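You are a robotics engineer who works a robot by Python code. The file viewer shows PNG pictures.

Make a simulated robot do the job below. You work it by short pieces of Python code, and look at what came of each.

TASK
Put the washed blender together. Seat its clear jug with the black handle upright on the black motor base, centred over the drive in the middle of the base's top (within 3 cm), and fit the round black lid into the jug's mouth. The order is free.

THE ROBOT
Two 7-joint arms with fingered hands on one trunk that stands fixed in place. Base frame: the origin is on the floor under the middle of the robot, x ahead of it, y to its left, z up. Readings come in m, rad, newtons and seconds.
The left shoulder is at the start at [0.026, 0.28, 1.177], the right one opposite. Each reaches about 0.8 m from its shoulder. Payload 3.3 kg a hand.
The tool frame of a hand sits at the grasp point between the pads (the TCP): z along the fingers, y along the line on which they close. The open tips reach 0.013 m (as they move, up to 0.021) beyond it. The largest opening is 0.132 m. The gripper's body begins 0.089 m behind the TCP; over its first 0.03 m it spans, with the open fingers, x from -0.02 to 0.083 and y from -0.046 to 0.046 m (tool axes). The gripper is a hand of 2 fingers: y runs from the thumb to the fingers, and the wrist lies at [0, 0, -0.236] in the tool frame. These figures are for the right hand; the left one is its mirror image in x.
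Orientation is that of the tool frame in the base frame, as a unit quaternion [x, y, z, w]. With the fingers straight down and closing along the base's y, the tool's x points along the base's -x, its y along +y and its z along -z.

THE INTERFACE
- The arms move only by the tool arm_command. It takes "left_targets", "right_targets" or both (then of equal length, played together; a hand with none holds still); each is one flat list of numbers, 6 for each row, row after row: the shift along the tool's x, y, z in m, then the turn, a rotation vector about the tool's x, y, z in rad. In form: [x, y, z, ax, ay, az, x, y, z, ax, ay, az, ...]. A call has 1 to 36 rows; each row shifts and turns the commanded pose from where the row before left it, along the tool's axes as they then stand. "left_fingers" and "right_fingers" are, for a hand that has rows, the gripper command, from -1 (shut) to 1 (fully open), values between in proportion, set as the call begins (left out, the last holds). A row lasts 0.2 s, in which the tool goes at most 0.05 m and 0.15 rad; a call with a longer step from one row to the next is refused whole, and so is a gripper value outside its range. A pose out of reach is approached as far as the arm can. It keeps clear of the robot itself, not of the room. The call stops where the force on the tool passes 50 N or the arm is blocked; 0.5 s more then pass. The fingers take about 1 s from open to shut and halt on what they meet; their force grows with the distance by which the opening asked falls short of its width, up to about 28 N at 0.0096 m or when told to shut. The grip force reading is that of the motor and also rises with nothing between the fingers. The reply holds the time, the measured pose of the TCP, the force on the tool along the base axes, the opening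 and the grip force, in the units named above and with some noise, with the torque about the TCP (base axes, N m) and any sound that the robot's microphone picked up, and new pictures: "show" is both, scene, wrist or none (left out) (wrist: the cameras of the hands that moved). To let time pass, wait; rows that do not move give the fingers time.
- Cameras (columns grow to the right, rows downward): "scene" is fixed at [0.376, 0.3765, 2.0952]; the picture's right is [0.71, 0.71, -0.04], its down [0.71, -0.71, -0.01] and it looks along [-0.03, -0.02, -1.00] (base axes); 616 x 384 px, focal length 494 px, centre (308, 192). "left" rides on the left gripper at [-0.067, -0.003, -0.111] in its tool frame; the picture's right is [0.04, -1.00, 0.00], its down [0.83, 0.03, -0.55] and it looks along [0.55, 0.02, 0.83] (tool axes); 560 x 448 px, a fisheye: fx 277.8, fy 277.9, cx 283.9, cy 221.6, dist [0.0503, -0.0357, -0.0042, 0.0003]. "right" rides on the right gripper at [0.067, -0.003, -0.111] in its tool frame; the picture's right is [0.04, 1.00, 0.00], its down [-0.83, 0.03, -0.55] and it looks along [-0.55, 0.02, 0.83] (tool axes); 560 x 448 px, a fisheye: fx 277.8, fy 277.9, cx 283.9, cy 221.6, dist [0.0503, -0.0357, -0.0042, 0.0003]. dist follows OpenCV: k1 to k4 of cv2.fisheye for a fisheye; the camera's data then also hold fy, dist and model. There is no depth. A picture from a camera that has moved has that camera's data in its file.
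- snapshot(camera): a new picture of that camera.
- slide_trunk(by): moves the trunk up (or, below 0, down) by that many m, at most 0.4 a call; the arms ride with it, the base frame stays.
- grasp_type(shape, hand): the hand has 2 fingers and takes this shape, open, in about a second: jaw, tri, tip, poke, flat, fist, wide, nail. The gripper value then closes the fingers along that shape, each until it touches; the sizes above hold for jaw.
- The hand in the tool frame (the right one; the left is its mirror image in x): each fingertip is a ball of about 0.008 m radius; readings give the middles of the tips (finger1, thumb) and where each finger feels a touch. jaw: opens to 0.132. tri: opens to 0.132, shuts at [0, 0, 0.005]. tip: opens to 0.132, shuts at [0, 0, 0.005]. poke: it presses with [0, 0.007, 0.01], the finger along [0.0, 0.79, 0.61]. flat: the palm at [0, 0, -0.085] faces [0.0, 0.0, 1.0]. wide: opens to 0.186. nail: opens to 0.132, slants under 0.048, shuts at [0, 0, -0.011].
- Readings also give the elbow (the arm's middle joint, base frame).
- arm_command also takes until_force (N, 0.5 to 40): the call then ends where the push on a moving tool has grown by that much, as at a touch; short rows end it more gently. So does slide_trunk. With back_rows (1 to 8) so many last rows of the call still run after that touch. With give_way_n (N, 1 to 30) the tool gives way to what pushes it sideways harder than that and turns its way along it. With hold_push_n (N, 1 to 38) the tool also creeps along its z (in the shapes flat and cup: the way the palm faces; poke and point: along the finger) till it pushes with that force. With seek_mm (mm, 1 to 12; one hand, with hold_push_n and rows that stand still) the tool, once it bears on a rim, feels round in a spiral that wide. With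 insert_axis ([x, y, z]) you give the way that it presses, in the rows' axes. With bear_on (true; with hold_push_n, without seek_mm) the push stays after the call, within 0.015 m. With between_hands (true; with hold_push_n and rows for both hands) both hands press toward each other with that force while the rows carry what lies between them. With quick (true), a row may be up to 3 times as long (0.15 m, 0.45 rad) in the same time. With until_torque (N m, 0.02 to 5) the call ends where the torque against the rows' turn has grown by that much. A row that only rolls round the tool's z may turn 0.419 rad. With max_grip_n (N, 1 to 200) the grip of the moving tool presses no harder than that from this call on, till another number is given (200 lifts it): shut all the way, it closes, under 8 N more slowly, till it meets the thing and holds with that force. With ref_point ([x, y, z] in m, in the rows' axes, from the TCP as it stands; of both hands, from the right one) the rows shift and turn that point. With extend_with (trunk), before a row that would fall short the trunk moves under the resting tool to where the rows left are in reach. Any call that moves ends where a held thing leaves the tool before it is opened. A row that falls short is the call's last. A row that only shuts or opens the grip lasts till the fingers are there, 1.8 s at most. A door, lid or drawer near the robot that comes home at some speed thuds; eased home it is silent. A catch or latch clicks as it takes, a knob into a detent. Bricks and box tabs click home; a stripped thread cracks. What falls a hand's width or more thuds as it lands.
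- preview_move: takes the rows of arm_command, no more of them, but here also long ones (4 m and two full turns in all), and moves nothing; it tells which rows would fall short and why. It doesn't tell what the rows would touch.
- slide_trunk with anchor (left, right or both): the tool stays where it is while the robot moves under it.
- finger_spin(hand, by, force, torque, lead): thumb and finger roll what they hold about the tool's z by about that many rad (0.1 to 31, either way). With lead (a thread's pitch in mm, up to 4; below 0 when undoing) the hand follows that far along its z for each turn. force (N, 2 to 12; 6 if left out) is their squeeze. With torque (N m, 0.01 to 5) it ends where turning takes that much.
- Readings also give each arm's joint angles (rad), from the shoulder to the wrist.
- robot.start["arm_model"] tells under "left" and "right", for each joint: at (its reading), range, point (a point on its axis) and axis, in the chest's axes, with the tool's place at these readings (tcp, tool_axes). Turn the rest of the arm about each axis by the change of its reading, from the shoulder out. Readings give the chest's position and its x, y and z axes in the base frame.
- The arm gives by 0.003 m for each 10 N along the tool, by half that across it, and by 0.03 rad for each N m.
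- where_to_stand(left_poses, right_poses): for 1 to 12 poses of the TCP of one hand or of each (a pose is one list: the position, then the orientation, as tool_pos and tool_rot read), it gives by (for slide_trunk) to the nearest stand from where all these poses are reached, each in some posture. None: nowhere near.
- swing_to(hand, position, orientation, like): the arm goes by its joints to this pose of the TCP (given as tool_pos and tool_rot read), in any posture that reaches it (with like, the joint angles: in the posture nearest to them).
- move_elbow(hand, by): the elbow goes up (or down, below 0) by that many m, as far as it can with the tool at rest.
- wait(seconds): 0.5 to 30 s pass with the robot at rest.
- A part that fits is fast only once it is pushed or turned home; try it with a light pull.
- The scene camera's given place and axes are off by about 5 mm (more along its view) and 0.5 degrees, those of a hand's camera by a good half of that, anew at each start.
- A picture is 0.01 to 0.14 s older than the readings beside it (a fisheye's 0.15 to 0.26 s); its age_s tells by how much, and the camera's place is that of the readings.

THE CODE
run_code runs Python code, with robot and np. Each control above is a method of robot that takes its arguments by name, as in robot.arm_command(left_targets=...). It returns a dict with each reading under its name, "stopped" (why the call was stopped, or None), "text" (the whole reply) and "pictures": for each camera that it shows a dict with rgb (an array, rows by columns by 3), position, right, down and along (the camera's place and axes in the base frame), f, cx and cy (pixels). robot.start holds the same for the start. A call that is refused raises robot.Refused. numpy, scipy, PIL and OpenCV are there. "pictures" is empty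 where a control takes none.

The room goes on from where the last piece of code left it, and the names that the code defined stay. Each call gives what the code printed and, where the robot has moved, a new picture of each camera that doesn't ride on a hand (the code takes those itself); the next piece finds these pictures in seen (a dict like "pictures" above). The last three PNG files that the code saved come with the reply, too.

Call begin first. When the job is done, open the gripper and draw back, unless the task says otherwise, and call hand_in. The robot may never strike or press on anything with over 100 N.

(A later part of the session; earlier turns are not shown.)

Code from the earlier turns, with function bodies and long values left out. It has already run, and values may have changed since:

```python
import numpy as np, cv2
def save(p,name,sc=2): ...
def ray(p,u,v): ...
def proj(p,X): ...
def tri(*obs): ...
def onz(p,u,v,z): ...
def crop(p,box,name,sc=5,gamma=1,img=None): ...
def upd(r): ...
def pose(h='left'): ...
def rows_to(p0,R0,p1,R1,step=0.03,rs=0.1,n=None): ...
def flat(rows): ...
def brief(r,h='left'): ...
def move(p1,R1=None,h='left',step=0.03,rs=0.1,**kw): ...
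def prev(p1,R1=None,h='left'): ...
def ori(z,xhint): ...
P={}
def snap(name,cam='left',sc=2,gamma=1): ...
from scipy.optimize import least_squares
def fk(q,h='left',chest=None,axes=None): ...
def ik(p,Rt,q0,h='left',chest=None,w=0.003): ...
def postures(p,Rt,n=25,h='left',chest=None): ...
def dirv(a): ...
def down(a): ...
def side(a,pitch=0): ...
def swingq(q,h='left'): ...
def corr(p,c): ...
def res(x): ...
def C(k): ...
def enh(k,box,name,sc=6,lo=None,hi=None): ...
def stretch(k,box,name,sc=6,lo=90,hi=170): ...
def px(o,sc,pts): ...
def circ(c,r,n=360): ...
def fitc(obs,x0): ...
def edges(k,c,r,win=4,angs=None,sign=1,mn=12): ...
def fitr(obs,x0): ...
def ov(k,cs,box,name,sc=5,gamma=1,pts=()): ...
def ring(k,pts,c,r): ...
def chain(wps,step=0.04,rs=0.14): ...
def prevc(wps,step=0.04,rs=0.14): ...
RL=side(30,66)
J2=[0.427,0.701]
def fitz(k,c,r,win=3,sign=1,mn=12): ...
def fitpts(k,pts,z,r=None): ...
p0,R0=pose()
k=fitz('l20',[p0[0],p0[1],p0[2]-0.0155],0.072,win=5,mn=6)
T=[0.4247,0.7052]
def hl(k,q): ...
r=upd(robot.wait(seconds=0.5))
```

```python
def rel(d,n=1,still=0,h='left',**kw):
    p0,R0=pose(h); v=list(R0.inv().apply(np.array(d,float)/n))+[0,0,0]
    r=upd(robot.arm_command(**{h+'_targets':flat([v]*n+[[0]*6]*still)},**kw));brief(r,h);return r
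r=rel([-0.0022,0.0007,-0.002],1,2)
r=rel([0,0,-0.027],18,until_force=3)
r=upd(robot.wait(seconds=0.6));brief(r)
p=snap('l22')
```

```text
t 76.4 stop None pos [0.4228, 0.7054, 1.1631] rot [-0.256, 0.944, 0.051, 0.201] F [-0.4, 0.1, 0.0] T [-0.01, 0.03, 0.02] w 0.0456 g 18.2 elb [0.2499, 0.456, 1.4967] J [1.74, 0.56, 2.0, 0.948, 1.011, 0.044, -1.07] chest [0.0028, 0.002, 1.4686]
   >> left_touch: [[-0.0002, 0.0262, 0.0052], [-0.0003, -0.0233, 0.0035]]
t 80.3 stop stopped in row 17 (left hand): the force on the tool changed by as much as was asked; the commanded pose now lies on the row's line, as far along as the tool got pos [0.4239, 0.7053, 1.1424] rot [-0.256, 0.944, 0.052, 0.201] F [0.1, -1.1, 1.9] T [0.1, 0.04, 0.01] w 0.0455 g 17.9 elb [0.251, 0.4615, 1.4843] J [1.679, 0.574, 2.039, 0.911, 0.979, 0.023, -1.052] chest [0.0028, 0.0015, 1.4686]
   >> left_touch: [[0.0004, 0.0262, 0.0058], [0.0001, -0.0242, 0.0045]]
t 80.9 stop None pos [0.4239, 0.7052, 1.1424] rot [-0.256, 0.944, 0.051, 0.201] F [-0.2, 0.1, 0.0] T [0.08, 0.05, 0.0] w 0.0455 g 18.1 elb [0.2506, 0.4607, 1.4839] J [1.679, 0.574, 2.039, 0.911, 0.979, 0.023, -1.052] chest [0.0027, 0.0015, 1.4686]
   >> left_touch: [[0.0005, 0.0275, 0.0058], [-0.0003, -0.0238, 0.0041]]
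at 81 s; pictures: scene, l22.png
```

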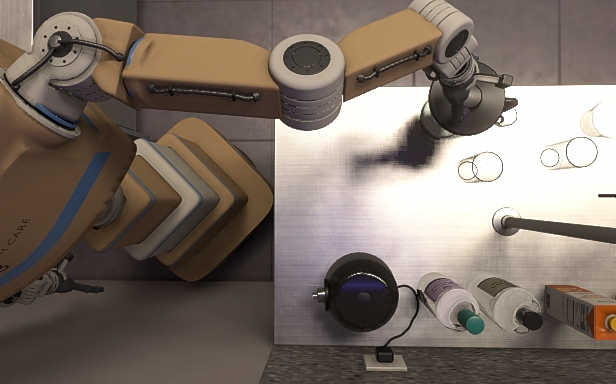

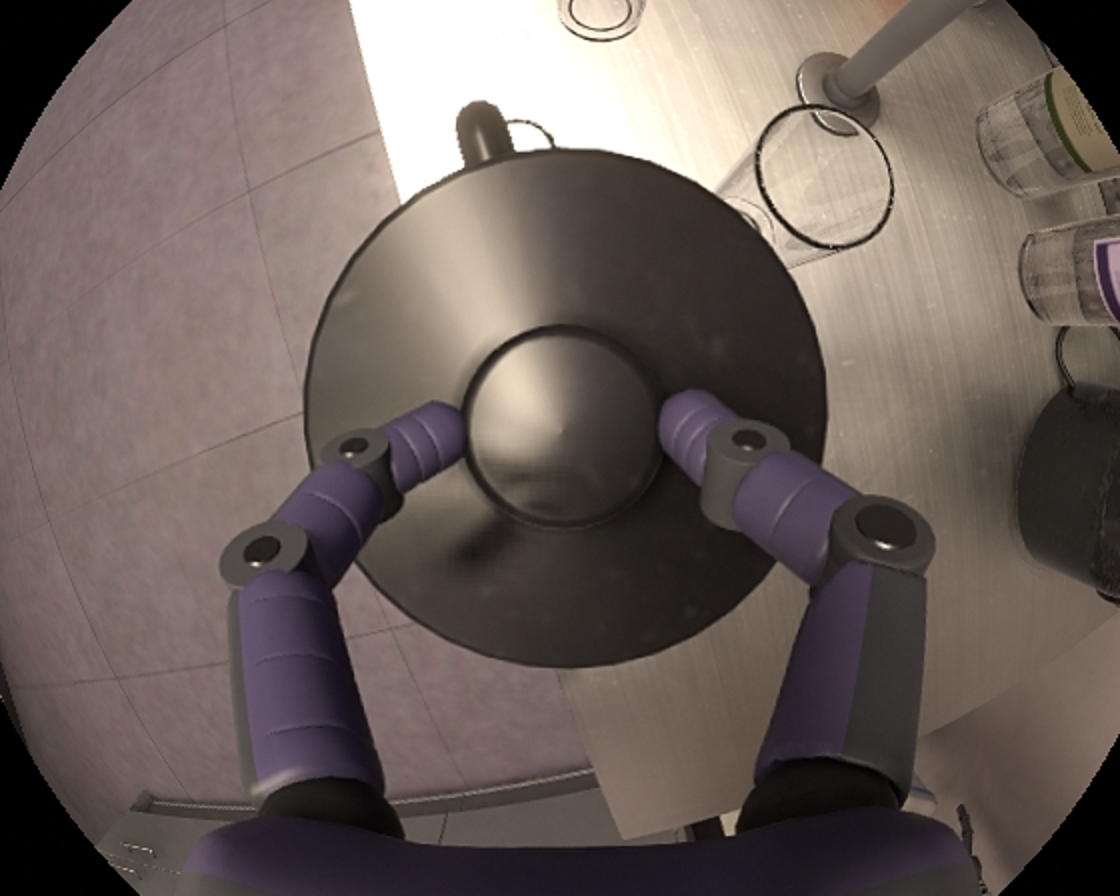

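```python
r=rel([0,0,-0.008],10,until_force=8)
r=upd(robot.wait(seconds=0.6));brief(r)
r=rel([0,0,-0.006],10,until_force=8)
r=upd(robot.wait(seconds=0.6));brief(r)
p=snap('l23',sc=1)
```

```text
t 83.3 stop stopped in row 7 (left hand): the force on the tool changed by as much as was asked; the commanded pose now lies on the row's line, as far along as the tool got pos [0.4239, 0.7054, 1.1423] rot [-0.254, 0.944, 0.054, 0.203] F [0.1, 0.5, 1.5] T [0.02, -0.01, 0.01] w 0.0455 g 18.7 elb [0.2516, 0.4573, 1.482] J [1.677, 0.567, 2.035, 0.918, 0.976, 0.016, -1.054] chest [0.0027, 0.0015, 1.4686]
   >> left_touch: [[-0.0001, 0.0271, 0.0048], [0.0002, -0.0238, 0.0038]]
t 83.9 stop None pos [0.4239, 0.7054, 1.1423] rot [-0.254, 0.944, 0.054, 0.203] F [0.6, 0.7, 0.8] T [-0.02, 0.0, 0.0] w 0.0455 g 17.9 elb [0.2516, 0.4573, 1.482] J [1.677, 0.567, 2.035, 0.92, 0.976, 0.016, -1.054] chest [0.0028, 0.0017, 1.4686]
   >> left_touch: [[0.0004, 0.0273, 0.0051], [-0.0006, -0.0244, 0.0045]]
t 86.0 stop stopped in row 8 (left hand): the force on the tool changed by as much as was asked; the commanded pose now lies on the row's line, as far along as the tool got pos [0.4241, 0.7048, 1.1423] rot [-0.254, 0.944, 0.054, 0.203] F [-0.1, 1.2, 0.0] T [0.01, -0.02, 0.01] w 0.0456 g 18.2 elb [0.2516, 0.4573, 1.482] J [1.677, 0.565, 2.033, 0.92, 0.977, 0.014, -1.052] chest [0.0027, 0.0015, 1.4686]
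   >> left_touch: [[0.0001, 0.0269, 0.0047], [-0.0005, -0.0238, 0.0036]]
t 86.6 stop None pos [0.4241, 0.7048, 1.1423] rot [-0.254, 0.944, 0.054, 0.203] F [1.9, -0.4, 0.6] T [-0.01, 0.03, 0.0] w 0.0456 g 17.9 elb [0.254, 0.4571, 1.4814] J [1.677, 0.565, 2.033, 0.922, 0.977, 0.014, -1.052] chest [0.0027, 0.0016, 1.4686]
   >> left_touch: [[0.0004, 0.0271, 0.0052], [0.0003, -0.024, 0.0032]]
at 87 s; pictures: scene, l23.png
```

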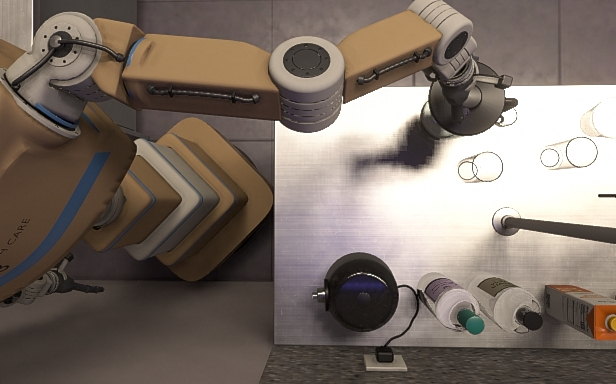

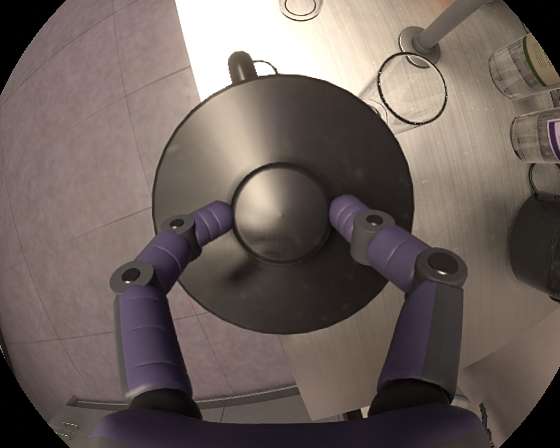

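```python
r=rel([0,0,-0.010],12,until_force=18)
r=upd(robot.wait(seconds=0.6));brief(r)
```

```text
t 89.8 stop stopped in row 11 (left hand): the force on the tool changed by as much as was asked; the commanded pose now lies on the row's line, as far along as the tool got pos [0.4247, 0.7064, 1.1417] rot [-0.254, 0.944, 0.055, 0.205] F [0.3, -0.4, 2.8] T [0.03, -0.03, 0.01] w 0.0459 g 17.7 elb [0.2502, 0.4591, 1.4801] J [1.672, 0.565, 2.032, 0.918, 0.974, 0.005, -1.051] chest [0.0014, 0.0019, 1.4673]
   >> left_touch: [[-0.0003, 0.0267, 0.0063], [0.0011, -0.0245, 0.0043]]
t 90.4 stop None pos [0.4243, 0.706, 1.1417] rot [-0.255, 0.944, 0.055, 0.202] F [2.1, 0.9, 3.1] T [0.05, 0.0, 0.02] w 0.0459 g 18.0 elb [0.2502, 0.4591, 1.4801] J [1.674, 0.569, 2.032, 0.911, 0.979, 0.016, -1.047] chest [0.0019, 0.0023, 1.4673]
   >> left_touch: [[0.0003, 0.0275, 0.0057], [0.0008, -0.024, 0.004]]
at 90 s; pictures: scene
```

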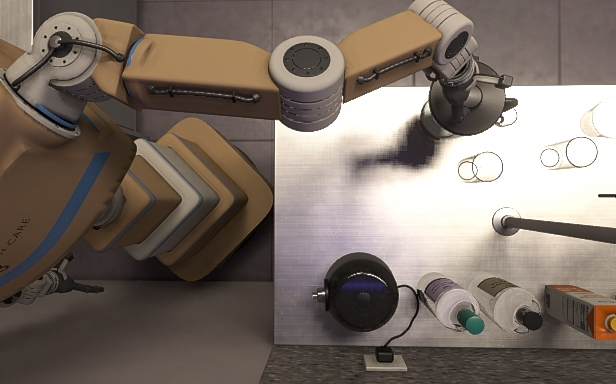

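```python
r=rel([0,0,0.001],1,1)
r=upd(robot.arm_command(left_targets=[0]*6*4,left_fingers=0.0,max_grip_n=200));brief(r)
r=rel([0,0,0.07],6,0)
move([0.36,0.62,1.22],side(40,45),step=0.025,left_fingers=1)
p=snap('l24')
```

```text
t 90.9 stop None pos [0.4242, 0.706, 1.1417] rot [-0.255, 0.944, 0.055, 0.202] F [1.2, 0.2, 2.2] T [0.04, 0.02, -0.02] w 0.0459 g 18.5 elb [0.2502, 0.4591, 1.4801] J [1.674, 0.569, 2.032, 0.911, 0.979, 0.016, -1.049] chest [0.0018, 0.0022, 1.4673]
   >> left_touch: [[-0.0002, 0.0274, 0.0063], [-0.0001, -0.0234, 0.0033]]
t 93.4 stop None pos [0.4236, 0.7054, 1.1424] rot [-0.255, 0.944, 0.054, 0.2] F [-0.4, 0.2, 0.9] T [0.07, 0.05, 0.02] w 0.0686 g 0.2 elb [0.251, 0.458, 1.48] J [1.676, 0.567, 2.03, 0.909, 0.981, 0.019, -1.045] chest [0.0016, 0.0024, 1.4673]
   >> left_touch: [[0.0051, 0.0451, 0.0137], -]
t 95.1 stop None pos [0.4229, 0.7048, 1.2125] rot [-0.255, 0.944, 0.054, 0.201] F [0.3, -1.0, 0.4] T [0.03, 0.0, 0.0] w 0.0654 g 0.1 elb [0.2521, 0.4502, 1.5253] J [1.845, 0.532, 1.888, 0.974, 1.096, 0.087, -1.058] chest [0.0018, 0.0024, 1.4673]
t 96.7 stop None pos [0.359, 0.6198, 1.2193] rot [-0.318, 0.867, 0.131, 0.362] F [-0.3, 0.1, -0.6] T [-0.02, 0.01, 0.02] w 0.1312 g 0.1 elb [0.2948, 0.3338, 1.5374] J [1.855, 0.093, 1.894, 2.096, 1.026, -0.709, -1.421] chest [0.0017, 0.0017, 1.4677]
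at 97 s; pictures: scene, l24.png
```

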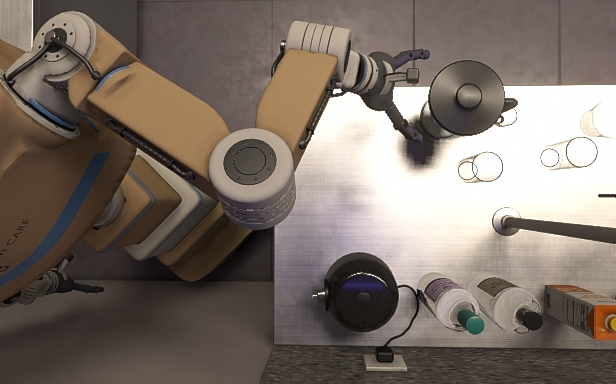

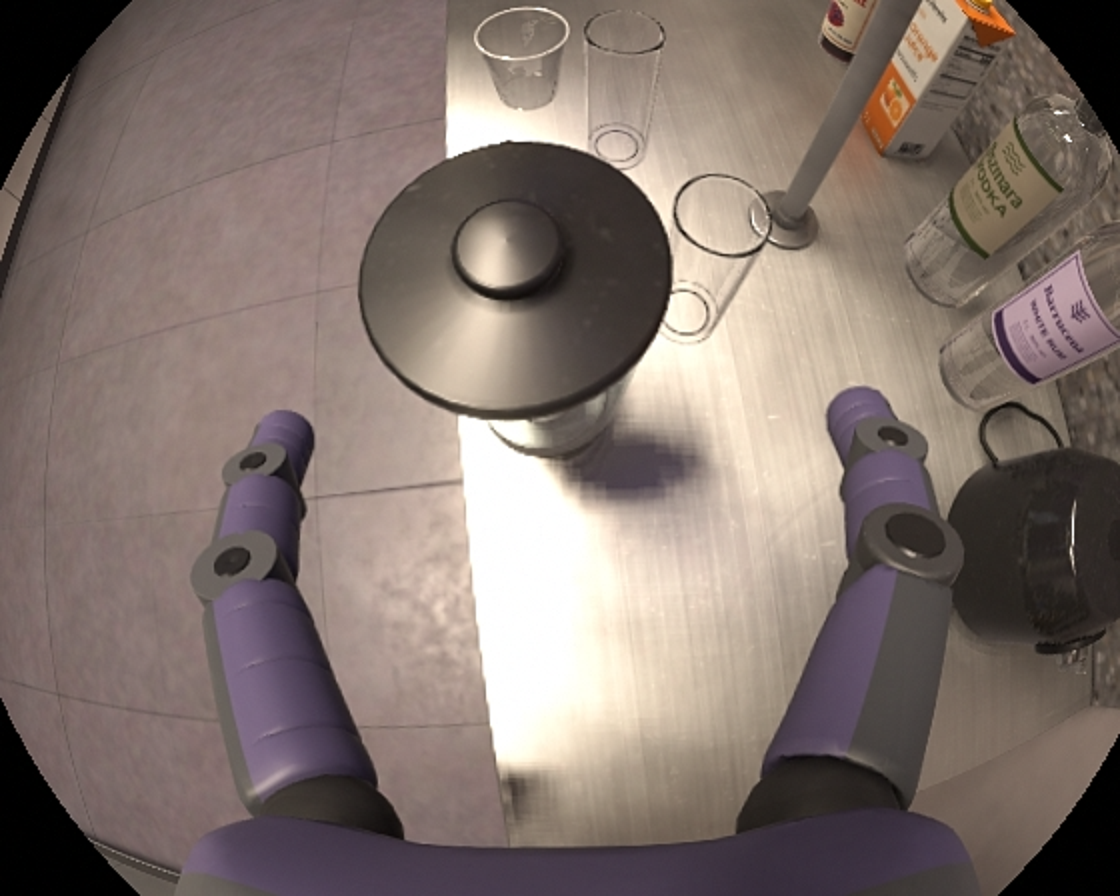

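```python
print('lid on jug',fitz('l24',[0.426,0.703,1.126],0.072,win=5,mn=6))
P['s5']=seen['scene'];print('scene',fitz('s5',[0.426,0.703,1.123],0.072,win=3,mn=6))
move([0.33,0.60,1.16],side(45,35),step=0.025)
r=upd(robot.move_elbow(hand='left',by=-0.3)); brief(r)
prevc([([0.32,0.597,1.07],side(45,0))])
```

```text
lid on jug (array([0.4234, 0.7014, 0.0728]), 72)
scene (array([0.4244, 0.7022, 0.0737]), 70)
t 99.1 stop None pos [0.3297, 0.6023, 1.1607] rot [-0.337, 0.822, 0.174, 0.426] F [0.4, 0.0, 0.3] T [0.0, -0.03, 0.01] w 0.1312 g 0.1 elb [0.3112, 0.3093, 1.4806] J [1.672, 0.019, 2.318, 2.203, 0.211, -1.187, -0.773] chest [0.0019, 0.0012, 1.4683]
t 100.4 stop None pos [0.3298, 0.602, 1.161] rot [-0.337, 0.822, 0.175, 0.425] F [0.8, -0.3, 0.3] T [-0.01, 0.0, 0.01] w 0.1312 g 0.0 elb [0.2741, 0.2117, 1.3448] J [1.143, -0.328, 1.874, 2.204, 0.094, -1.204, 0.052] chest [0.0019, -0.0001, 1.4686]
5 left hand would fall short: row 1, 2, 3 (row 1: the arm can't take that pose from this posture; short by 0.016 m and 0.105 rad; another posture of the arm reaches the last pose; with extend_with the robot looks for a place from which the rows are in reach)
at 100 s; pictures: scene
```

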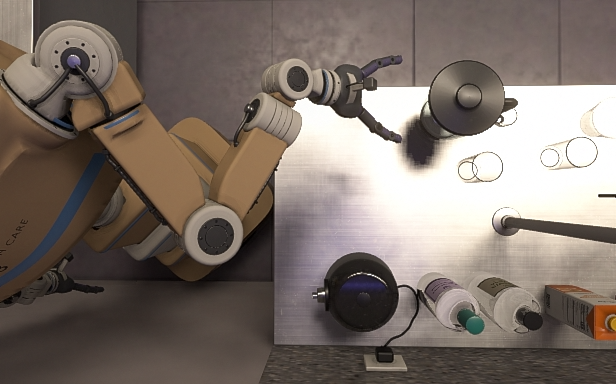

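```python
prevc([([0.31,0.62,1.22],side(45,35)),([0.25,0.76,1.24],side(55,25))])
prevc([([0.30,0.66,1.22],side(45,35)),([0.26,0.76,1.24],side(45,20))])
```

```text
6 every row is in reach
6 every row is in reach
at 100 s; pictures: scene
```

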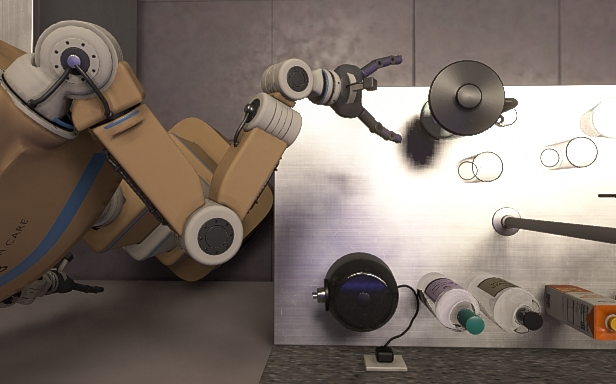

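```python
move([0.31,0.63,1.23],side(45,35),step=0.025)
move([0.25,0.78,1.24],side(50,20),step=0.03)
r=upd(robot.move_elbow(hand='left',by=-0.35)); brief(r)
prevc([([0.22,0.74,1.12],side(45,0))])
```

```text
t 101.9 stop None pos [0.3095, 0.6294, 1.2298] rot [-0.342, 0.818, 0.178, 0.428] F [0.2, -1.1, -0.2] T [-0.01, 0.03, 0.05] w 0.1312 g 0.0 elb [0.0593, 0.3751, 1.1954] J [0.061, 0.279, 0.569, 2.293, 1.204, -1.531, 0.641] chest [0.0012, 0.001, 1.4673]
t 103.8 stop None pos [0.2526, 0.7791, 1.2381] rot [-0.343, 0.744, 0.242, 0.519] F [0.1, -0.2, -0.4] T [-0.02, 0.0, 0.03] w 0.1312 g 0.0 elb [0.264, 0.4308, 1.4179] J [1.407, 0.454, 1.885, 1.878, 0.757, -1.401, -0.918] chest [0.0025, 0.0026, 1.4677]
t 106.0 stop None pos [0.251, 0.7803, 1.239] rot [-0.345, 0.744, 0.242, 0.518] F [0.2, -0.2, -1.1] T [0.01, -0.01, -0.01] w 0.1312 g 0.1 elb [0.2246, 0.4079, 1.3009] J [0.944, 0.368, 2.094, 1.819, -1.23, -1.276, 1.189] chest [0.0008, 0.0016, 1.4679]
4 every row is in reach
at 106 s; pictures: scene
```

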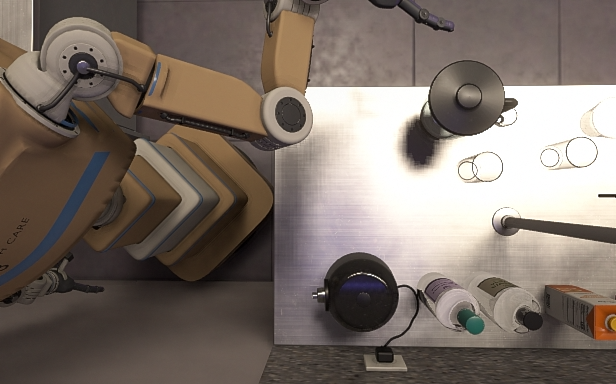

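```python
move([0.25,0.78,1.22],side(68,0),step=0.03)
r=upd(robot.move_elbow(hand='left',by=-0.35)); brief(r)
```

```text
t 108.1 stop None pos [0.2511, 0.7789, 1.2201] rot [-0.396, 0.587, 0.395, 0.585] F [-0.2, 0.0, -0.2] T [-0.02, 0.01, -0.07] w 0.1312 g 0.1 elb [0.2396, 0.3267, 1.2787] J [0.916, 0.089, 2.185, 1.707, -0.913, -0.476, 0.833] chest [0.001, 0.0002, 1.4687]
t 109.5 stop None pos [0.2505, 0.7786, 1.2191] rot [-0.395, 0.586, 0.394, 0.588] F [-0.3, 0.5, -0.4] T [0.02, 0.02, -0.01] w 0.1312 g 0.0 elb [0.0881, 0.3015, 1.185] J [0.215, -0.023, 1.312, 1.773, -0.124, -0.258, 1.391] chest [0.0011, 0.001, 1.4682]
at 110 s; pictures: scene
```

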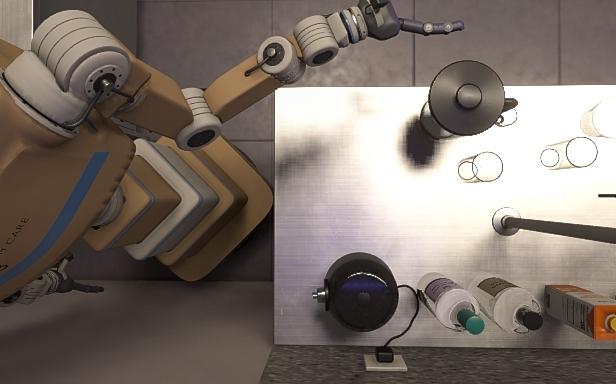

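```python
move([0.22,0.70,1.20],side(60,0),step=0.025)
r=upd(robot.slide_trunk(by=-0.07)); brief(r)
JC=np.array([0.4243,0.7022])
RG=side(45,0)
pre=np.r_[JC-0.17*dirv(45)[:2],1.065]
prevc([(pre,RG)])
move(pre,RG,step=0.025)
p=snap('l25',sc=1)
r=upd(robot.grasp_type(shape='wide',hand='left')); brief(r);print(r['left_fingertips'])
p=snap('l26')
```

```text
t 111.3 stop None pos [0.2193, 0.6993, 1.2018] rot [-0.356, 0.61, 0.353, 0.613] F [-0.5, 0.2, -0.5] T [0.03, -0.03, 0.0] w 0.1312 g 0.0 elb [0.0262, 0.2384, 1.18] J [0.003, -0.239, 1.36, 1.988, -0.321, -0.19, 1.585] chest [0.0, 0.001, 1.4675]
t 112.7 stop None pos [0.2211, 0.7012, 1.1308] rot [-0.356, 0.61, 0.353, 0.614] F [-0.9, -1.1, -1.1] T [0.0, 0.01, 0.0] w 0.1312 g 0.1 elb [0.0004, 0.2468, 1.108] J [-0.099, -0.208, 1.222, 1.991, -0.182, -0.182, 1.635] chest [-0.0002, 0.0014, 1.3968]
4 every row is in reach
t 115.3 stop None pos [0.3024, 0.5821, 1.0655] rot [-0.268, 0.655, 0.273, 0.651] F [-0.1, -0.9, 0.7] T [0.04, -0.01, -0.02] w 0.1312 g 0.0 elb [-0.075, 0.2603, 1.125] J [-0.421, -0.126, 0.538, 1.878, 0.246, 0.084, 1.7] chest [0.0015, 0.0013, 1.3979]
t 116.7 stop None pos [0.3012, 0.5809, 1.0663] rot [-0.268, 0.656, 0.272, 0.651] F [0.1, -1.2, -0.4] T [-0.01, 0.03, -0.02] w 0.1856 g 0.2 elb [-0.0763, 0.2563, 1.1247] J [-0.422, -0.127, 0.539, 1.88, 0.244, 0.086, 1.7] chest [0.0016, 0.0012, 1.3979]
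[[0.0001, 0.1026, -0.0112], [-0.0001, -0.1019, -0.0149]]
at 117 s; pictures: scene, l25.png, l26.png
```

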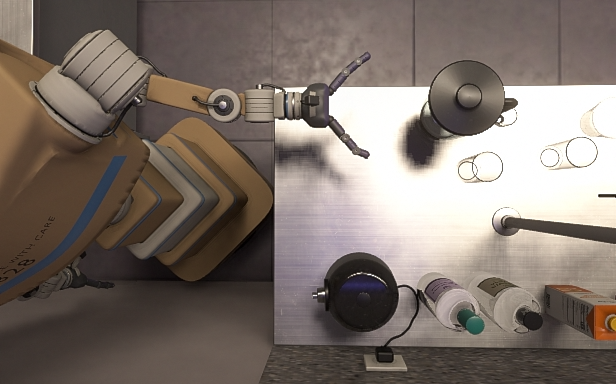

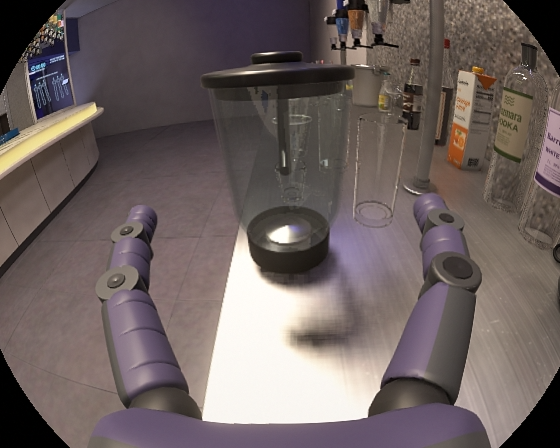

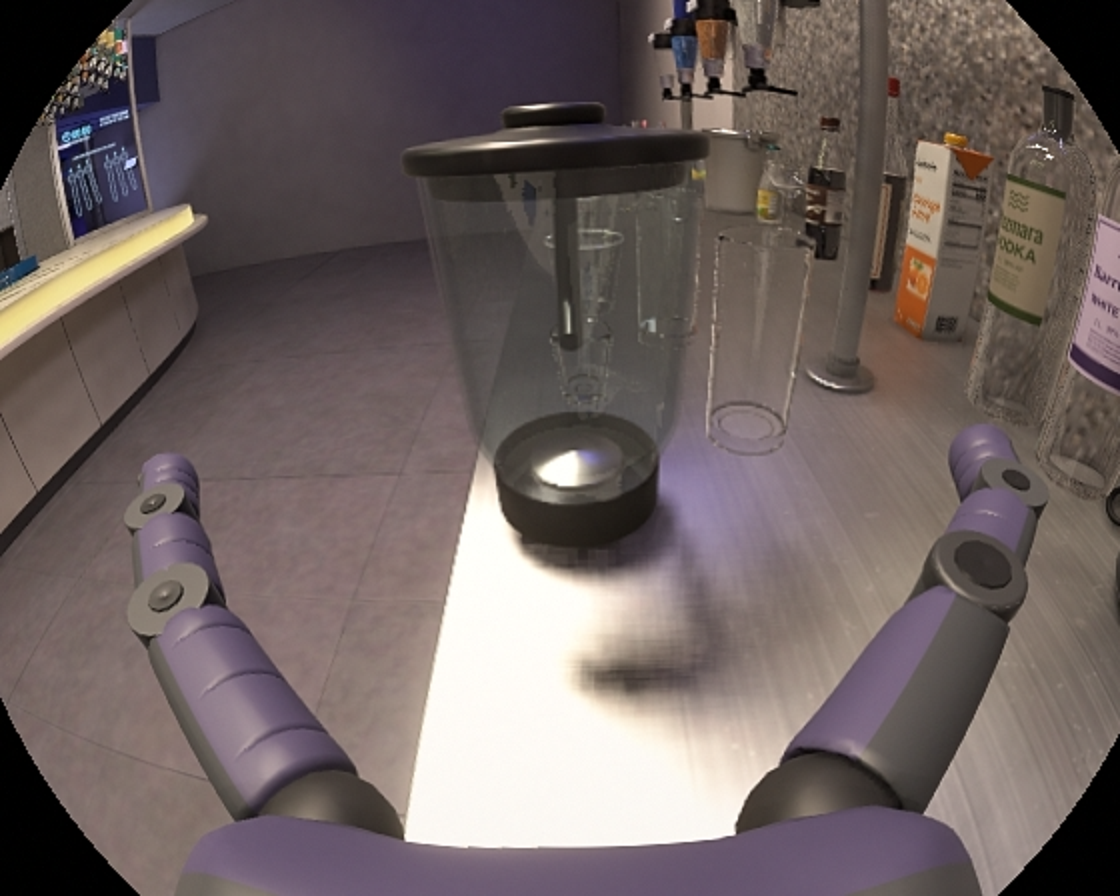

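```python
p=C('l26')
def sil(p,u,v,c):
    o,d=ray(p,u,v);t=(c-o[:2])@d[:2]/(d[:2]@d[:2]);X=o+t*d;return round(float(np.linalg.norm(X[:2]-c)),4),round(float(X[2]),4)
for q in [(416,182),(430,245),(447,310),(463,375),(477,440),(492,462),(706,165),(699,240),(690,310),(682,375),(672,435),(660,455),(403,160),(710,146)]:
    print(q,sil(p,q[0]/2,q[1]/2,JC))
def intool(k,u,v,x=-0.011):
    p=C(k);o,d=ray(p,u,v);p0,R0=pose();o=R0.inv().apply(o-p0);d=R0.inv().apply(d);return (o+d*(x-o[0])/d[0]).round(4)
for q in [(153,503),(165,596),(335,815),(1016,480),(983,562),(800,800)]: print(q,intool('l26',q[0]/2,q[1]/2))
r=upd(robot.arm_command(left_targets=[0]*6*4,left_fingers=0.36));print(r['left_gripper_width'],r['left_fingertips'])
p=snap('l27')
P['s6']=robot.snapshot(camera='scene')['pictures']['scene']
crop(P['s6'],(280,40,400,170),'a.png',7,0.7)
```

```text
(416, 182) (0.0677, 1.1094)
(430, 245) (0.0651, 1.0778)
(447, 310) (0.0615, 1.0429)
(463, 375) (0.0584, 1.0048)
(477, 440) (0.0564, 0.9622)
(492, 462) (0.0497, 0.9444)
(706, 165) (0.0714, 1.1099)
(699, 240) (0.0689, 1.0731)
(690, 310) (0.0657, 1.0362)
(682, 375) (0.0632, 0.9984)
(672, 435) (0.0595, 0.9589)
(660, 455) (0.053, 0.9434)
(403, 160) (0.0724, 1.1208)
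(710, 146) (0.0731, 1.1191)
(153, 503) [-0.011   0.078  -0.0396]
(165, 596) [-0.011   0.0588 -0.063 ]
(335, 815) [-0.011   0.0196 -0.0916]
(1016, 480) [-0.011  -0.0903 -0.0424]
(983, 562) [-0.011  -0.0679 -0.0613]
(800, 800) [-0.011  -0.0274 -0.0906]
0.1251 [[0.0005, 0.0705, 0.0042], [0.0005, -0.072, 0.0045]]
at 120 s; pictures: scene, l27.png, a.png
```

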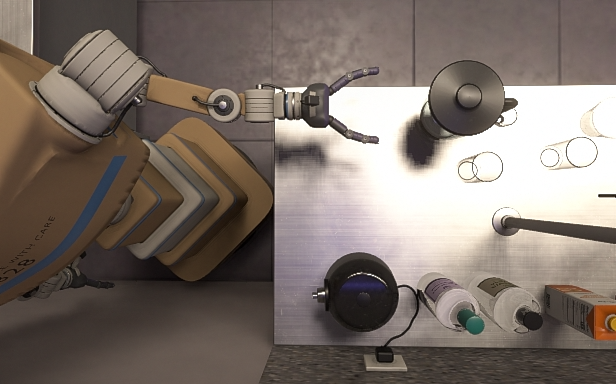

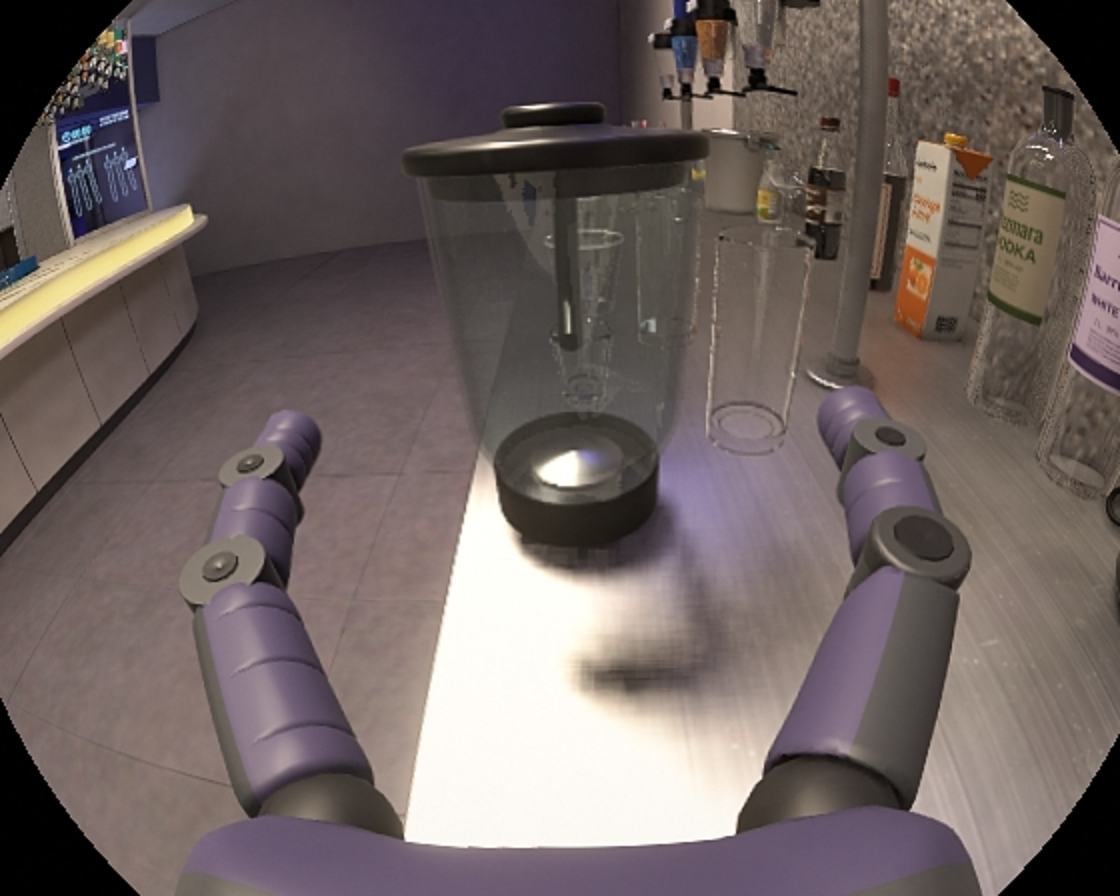

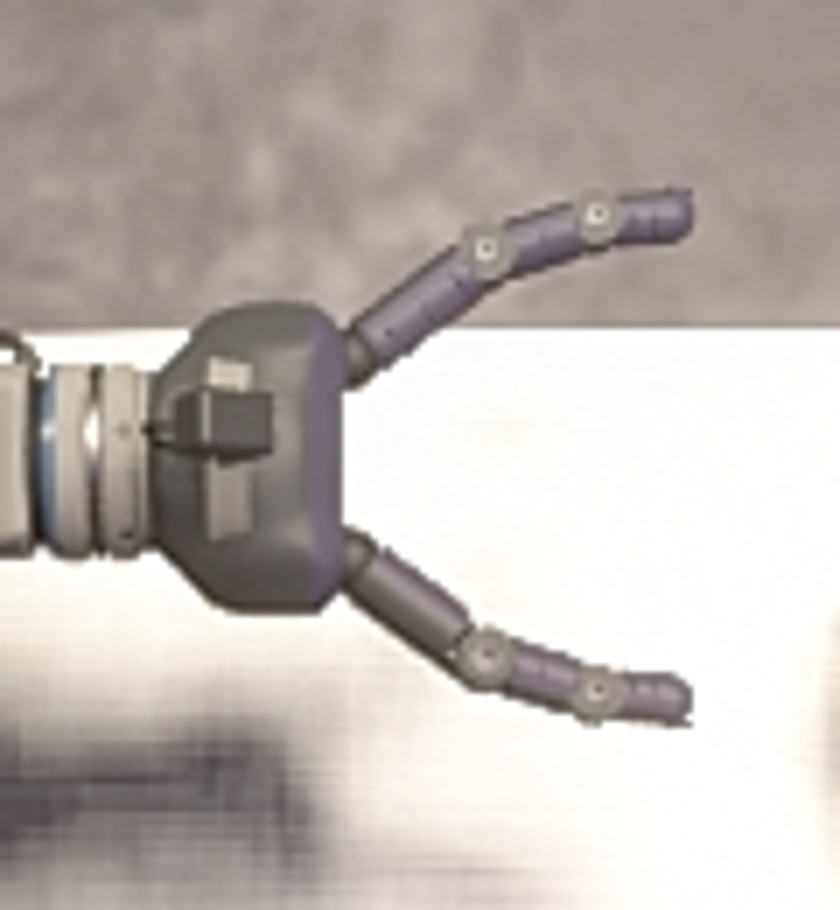

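```python
RG=side(43,0)
JG=np.array([0.4250,0.7018]); ZG=1.045
r=upd(robot.arm_command(left_targets=[0]*6*2,left_fingers=0.74));print(r['left_gripper_width'],r['left_fingertips'])
move(np.r_[JG-0.12*dirv(43)[:2],ZG],RG,step=0.015)
move(np.r_[JG-0.05*dirv(43)[:2],ZG],RG,step=0.005,until_force=3)
p=snap('l28')
P['s7']=robot.snapshot(camera='scene')['pictures']['scene']
crop(P['s7'],(370,40,540,200),'a.png',6,0.8)
```

```text
0.1621 [[0.0002, 0.0883, -0.0039], [-0.0001, -0.0905, -0.0046]]
t 122.6 stop None pos [0.3403, 0.6205, 1.0434] rot [-0.26, 0.657, 0.259, 0.658] F [0.1, 0.8, -0.3] T [0.01, -0.02, 0.0] w 0.1621 g 0.1 elb [-0.0416, 0.2997, 1.1131] J [-0.29, 0.016, 0.576, 1.639, 0.195, 0.138, 1.772] chest [0.0003, 0.0006, 1.3975]
t 126.2 stop None pos [0.3865, 0.6685, 1.0443] rot [-0.259, 0.658, 0.259, 0.658] F [-0.4, 0.8, 0.3] T [0.01, -0.01, -0.02] w 0.1621 g 0.1 elb [0.0112, 0.3402, 1.1123] J [-0.113, 0.155, 0.595, 1.417, 0.164, 0.131, 1.787] chest [0.0005, 0.0007, 1.3975]
at 127 s; pictures: scene, l28.png, a.png
```

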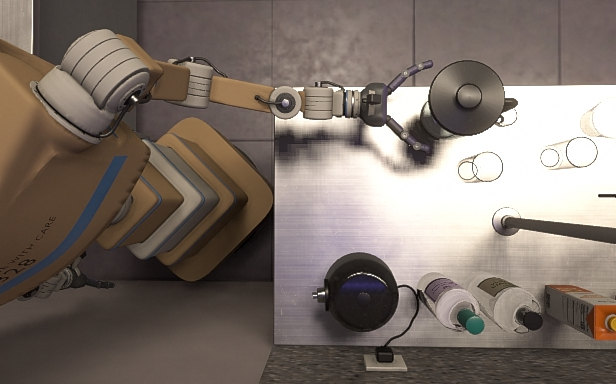

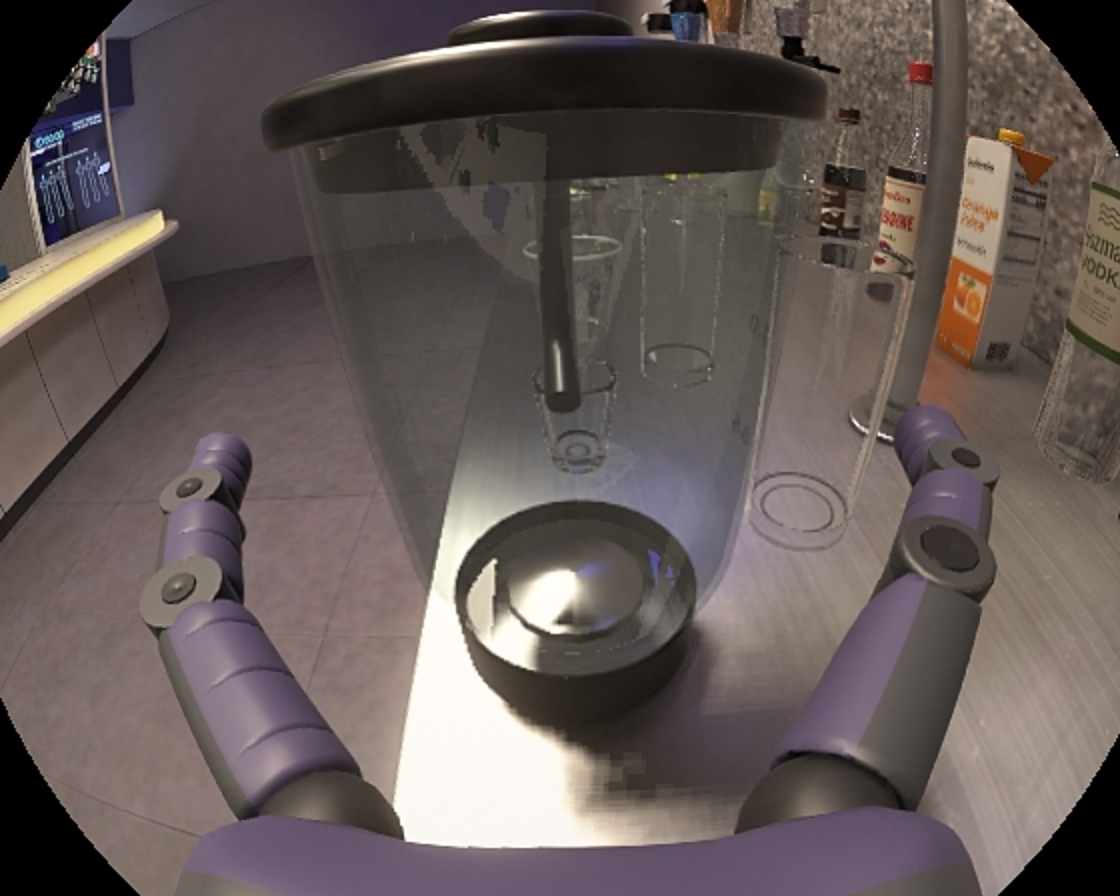

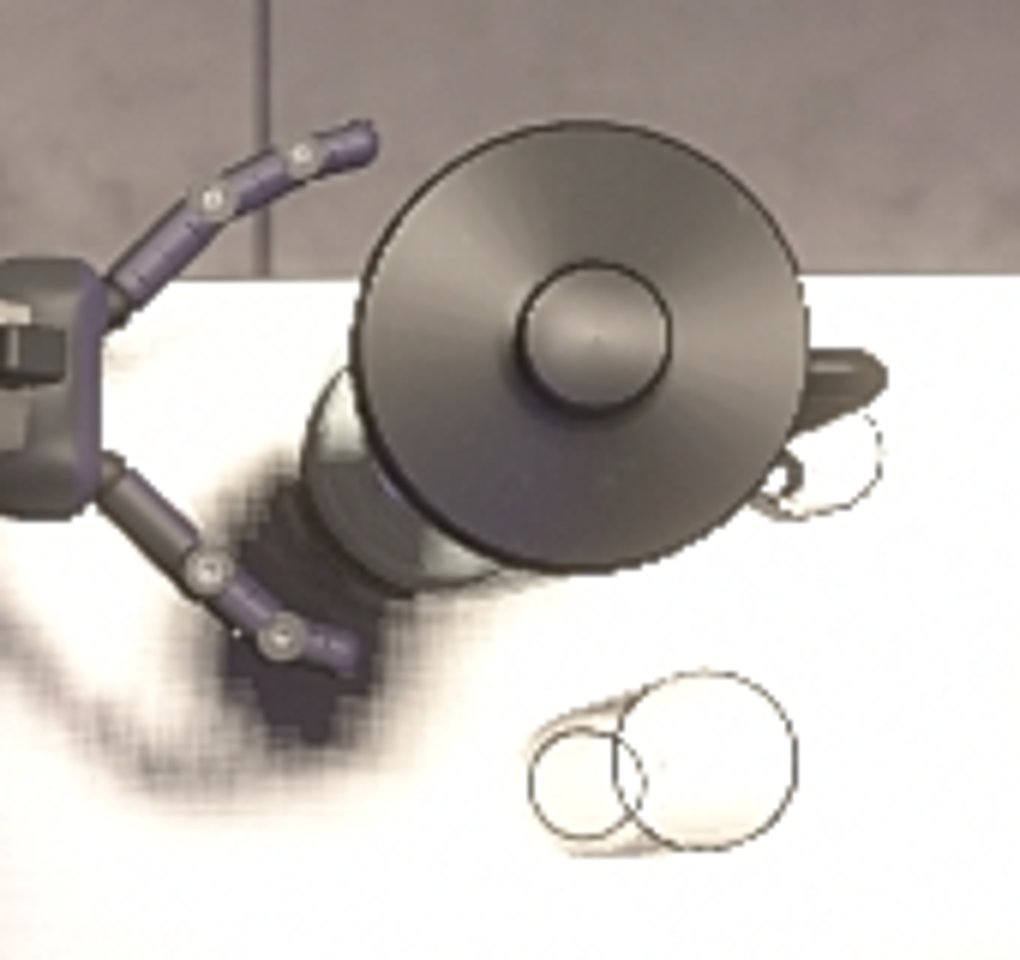

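```python
p=C('s7');p0,R0=pose()
a=onz(p,*px((370,40),6,(357,142)),1.045);b=onz(p,*px((370,40),6,(339,652)),1.045);mid=(a+b)/2
lidc=fitz('s7',[0.4244,0.7022,1.123],0.073,win=3,mn=6)[0]
print(mid,np.linalg.norm(a-b),lidc,'lid rel. tips (tool axes)',R0.inv().apply(np.r_[lidc[:2],1.045]-mid).round(4),'tips mid rel TCP',R0.inv().apply(mid-p0).round(4))
pl_=C('l28')
for q in [(290,152),(330,315),(385,480),(424,585),(818,125),(790,290),(757,450),(730,565),(262,128),(828,95)]:
    print(q,sil(pl_,q[0]/2,q[1]/2,JG))
```

```text
[0.38365544 0.66041004 1.045     ] 0.1784693614178456 [0.4244 0.7023 0.0737] lid rel. tips (tool axes) [0.     0.0029 0.0584] tips mid rel TCP [-0.0007 -0.004  -0.0076]
(290, 152) (0.0674, 1.1127)
(330, 315) (0.0651, 1.0692)
(385, 480) (0.0614, 1.0134)
(424, 585) (0.0588, 0.9633)
(818, 125) (0.0704, 1.1128)
(790, 290) (0.0669, 1.0697)
(757, 450) (0.0641, 1.0183)
(730, 565) (0.0622, 0.9673)
(262, 128) (0.0732, 1.1199)
(828, 95) (0.0725, 1.1204)
at 127 s; pictures: none, as the robot has not moved
```

```python
r=rel(dirv(43)*0.061+dirv(133)*0.0005,15,until_force=2)
p=snap('l29',sc=1)
P['s8']=robot.snapshot(camera='scene')['pictures']['scene']
crop(P['s8'],(370,40,540,200),'a.png',6,0.8)
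```

```text
t 130.2 stop None pos [0.4328, 0.7097, 1.0441] rot [-0.257, 0.659, 0.256, 0.659] F [-0.4, -0.4, 0.4] T [-0.01, 0.01, 0.01] w 0.1621 g 0.1 elb [0.0628, 0.3789, 1.1243] J [0.075, 0.29, 0.588, 1.131, 0.12, 0.19, 1.792] chest [0.0013, 0.0019, 1.3995]
at 131 s; pictures: scene, l29.png, a.png
```

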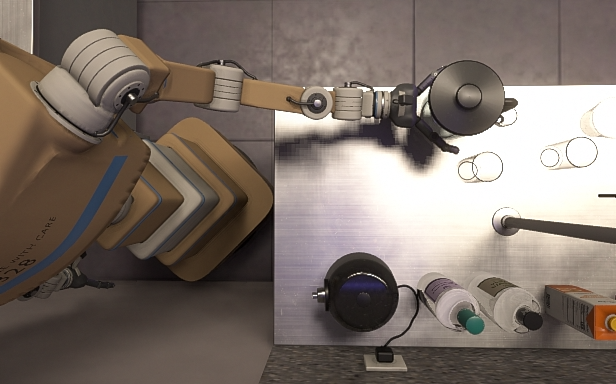

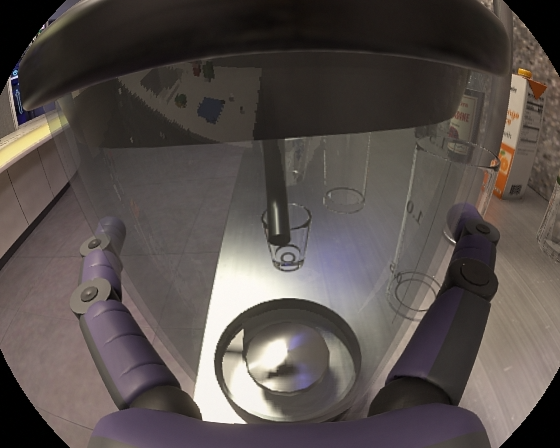

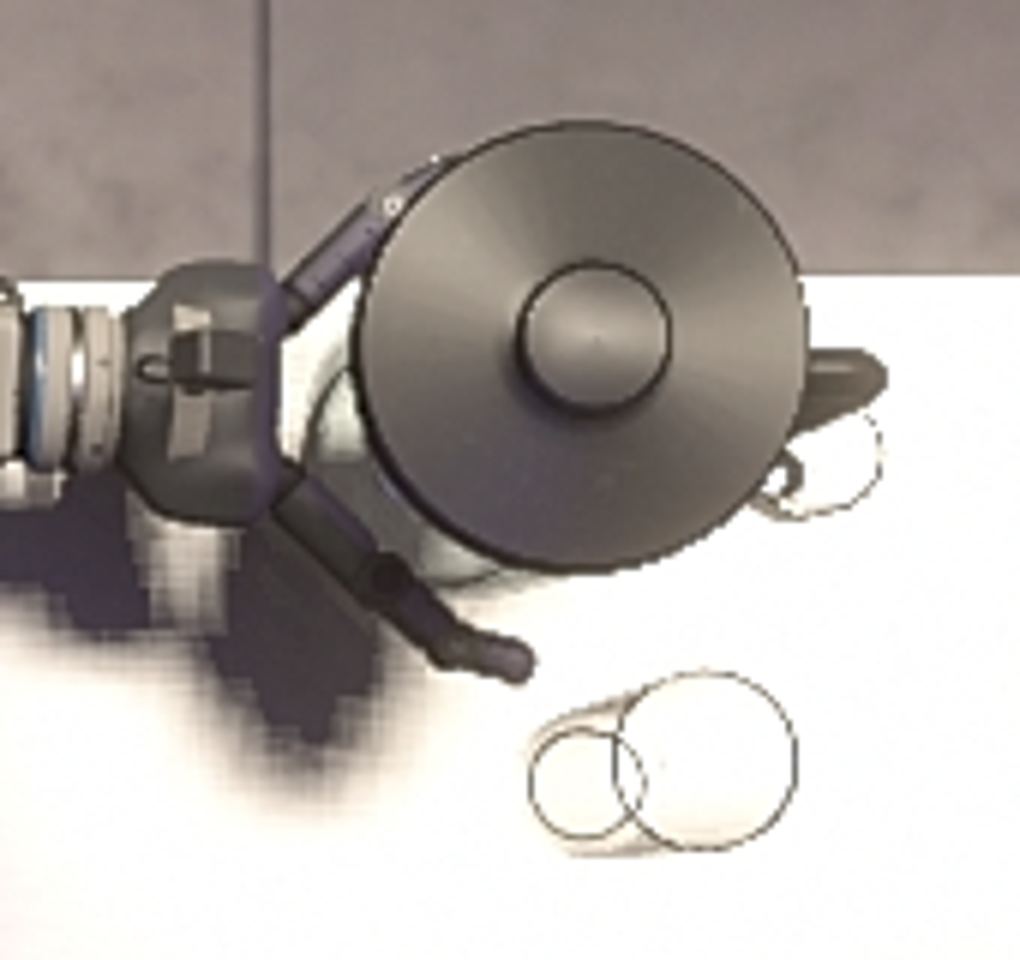

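```python
r=upd(robot.arm_command(left_targets=[0]*6*8,left_fingers=-1,max_grip_n=6));brief(r);print(r['left_fingertips'])
r=upd(robot.wait(seconds=1));brief(r);print(r['left_fingertips'])
r=upd(robot.arm_command(left_targets=[0]*6*6,left_fingers=-1,max_grip_n=200));brief(r);print(r['left_fingertips'])
r=upd(robot.wait(seconds=1));brief(r);print(r['left_fingertips'])
p=snap('l30')
P['s9']=robot.snapshot(camera='scene')['pictures']['scene']
crop(P['s9'],(370,40,540,200),'a.png',6,0.8)
print(fitz('s9',[0.4244,0.7022,1.123],0.073,win=3,mn=6))
```

```text
t 133.0 stop None pos [0.4325, 0.7092, 1.0439] rot [-0.257, 0.659, 0.256, 0.659] F [0.0, -0.7, -0.1] T [0.03, -0.04, 0.02] w 0.1261 g 5.9 elb [0.0628, 0.3789, 1.1243] J [0.075, 0.288, 0.588, 1.133, 0.12, 0.188, 1.792] chest [0.0011, 0.0017, 1.3995]
   >> left_touch: [[-0.0002, 0.0649, -0.0227], [-0.0005, -0.0643, -0.0183]]
[[0.0001, 0.0737, 0.0038], [0.0006, -0.0739, 0.0033]]
t 134.0 stop None pos [0.4324, 0.7094, 1.0439] rot [-0.257, 0.659, 0.256, 0.659] F [-0.6, -0.2, -0.2] T [0.03, -0.01, -0.01] w 0.126 g 5.2 elb [0.0628, 0.3789, 1.1243] J [0.075, 0.288, 0.588, 1.133, 0.12, 0.188, 1.792] chest [0.0011, 0.0017, 1.3995]
   >> left_touch: [[0.0008, 0.0645, -0.0234], [0.0002, -0.0644, -0.0182]]
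[[0.0001, 0.0737, 0.0038], [0.0006, -0.0739, 0.0033]]
t 135.3 stop None pos [0.4324, 0.7094, 1.0439] rot [-0.257, 0.659, 0.256, 0.659] F [-0.1, 0.1, 0.0] T [-0.01, -0.01, 0.01] w 0.1255 g 5.5 elb [0.0628, 0.3789, 1.1243] J [0.075, 0.288, 0.588, 1.133, 0.12, 0.188, 1.792] chest [0.0011, 0.0018, 1.3995]
   >> left_touch: [[0.0001, 0.0638, -0.0232], [-0.0006, -0.0634, -0.0179]]
[[0.0004, 0.0728, 0.0041], [0.0006, -0.0739, 0.0033]]
t 136.3 stop None pos [0.4324, 0.7094, 1.0439] rot [-0.257, 0.659, 0.256, 0.659] F [-0.9, 0.4, 0.3] T [-0.02, 0.03, 0.01] w 0.1255 g 4.9 elb [0.0628, 0.3789, 1.1243] J [0.075, 0.288, 0.588, 1.133, 0.12, 0.188, 1.792] chest [0.0011, 0.0017, 1.3995]
   >> left_touch: [[0.0001, 0.0645, -0.0227], [0.0, -0.0638, -0.0182]]
[[0.0004, 0.0728, 0.0041], [0.0006, -0.0739, 0.0033]]
(array([0.4272, 0.7023, 0.0738]), 70)
at 137 s; pictures: scene, l30.png, a.png
```

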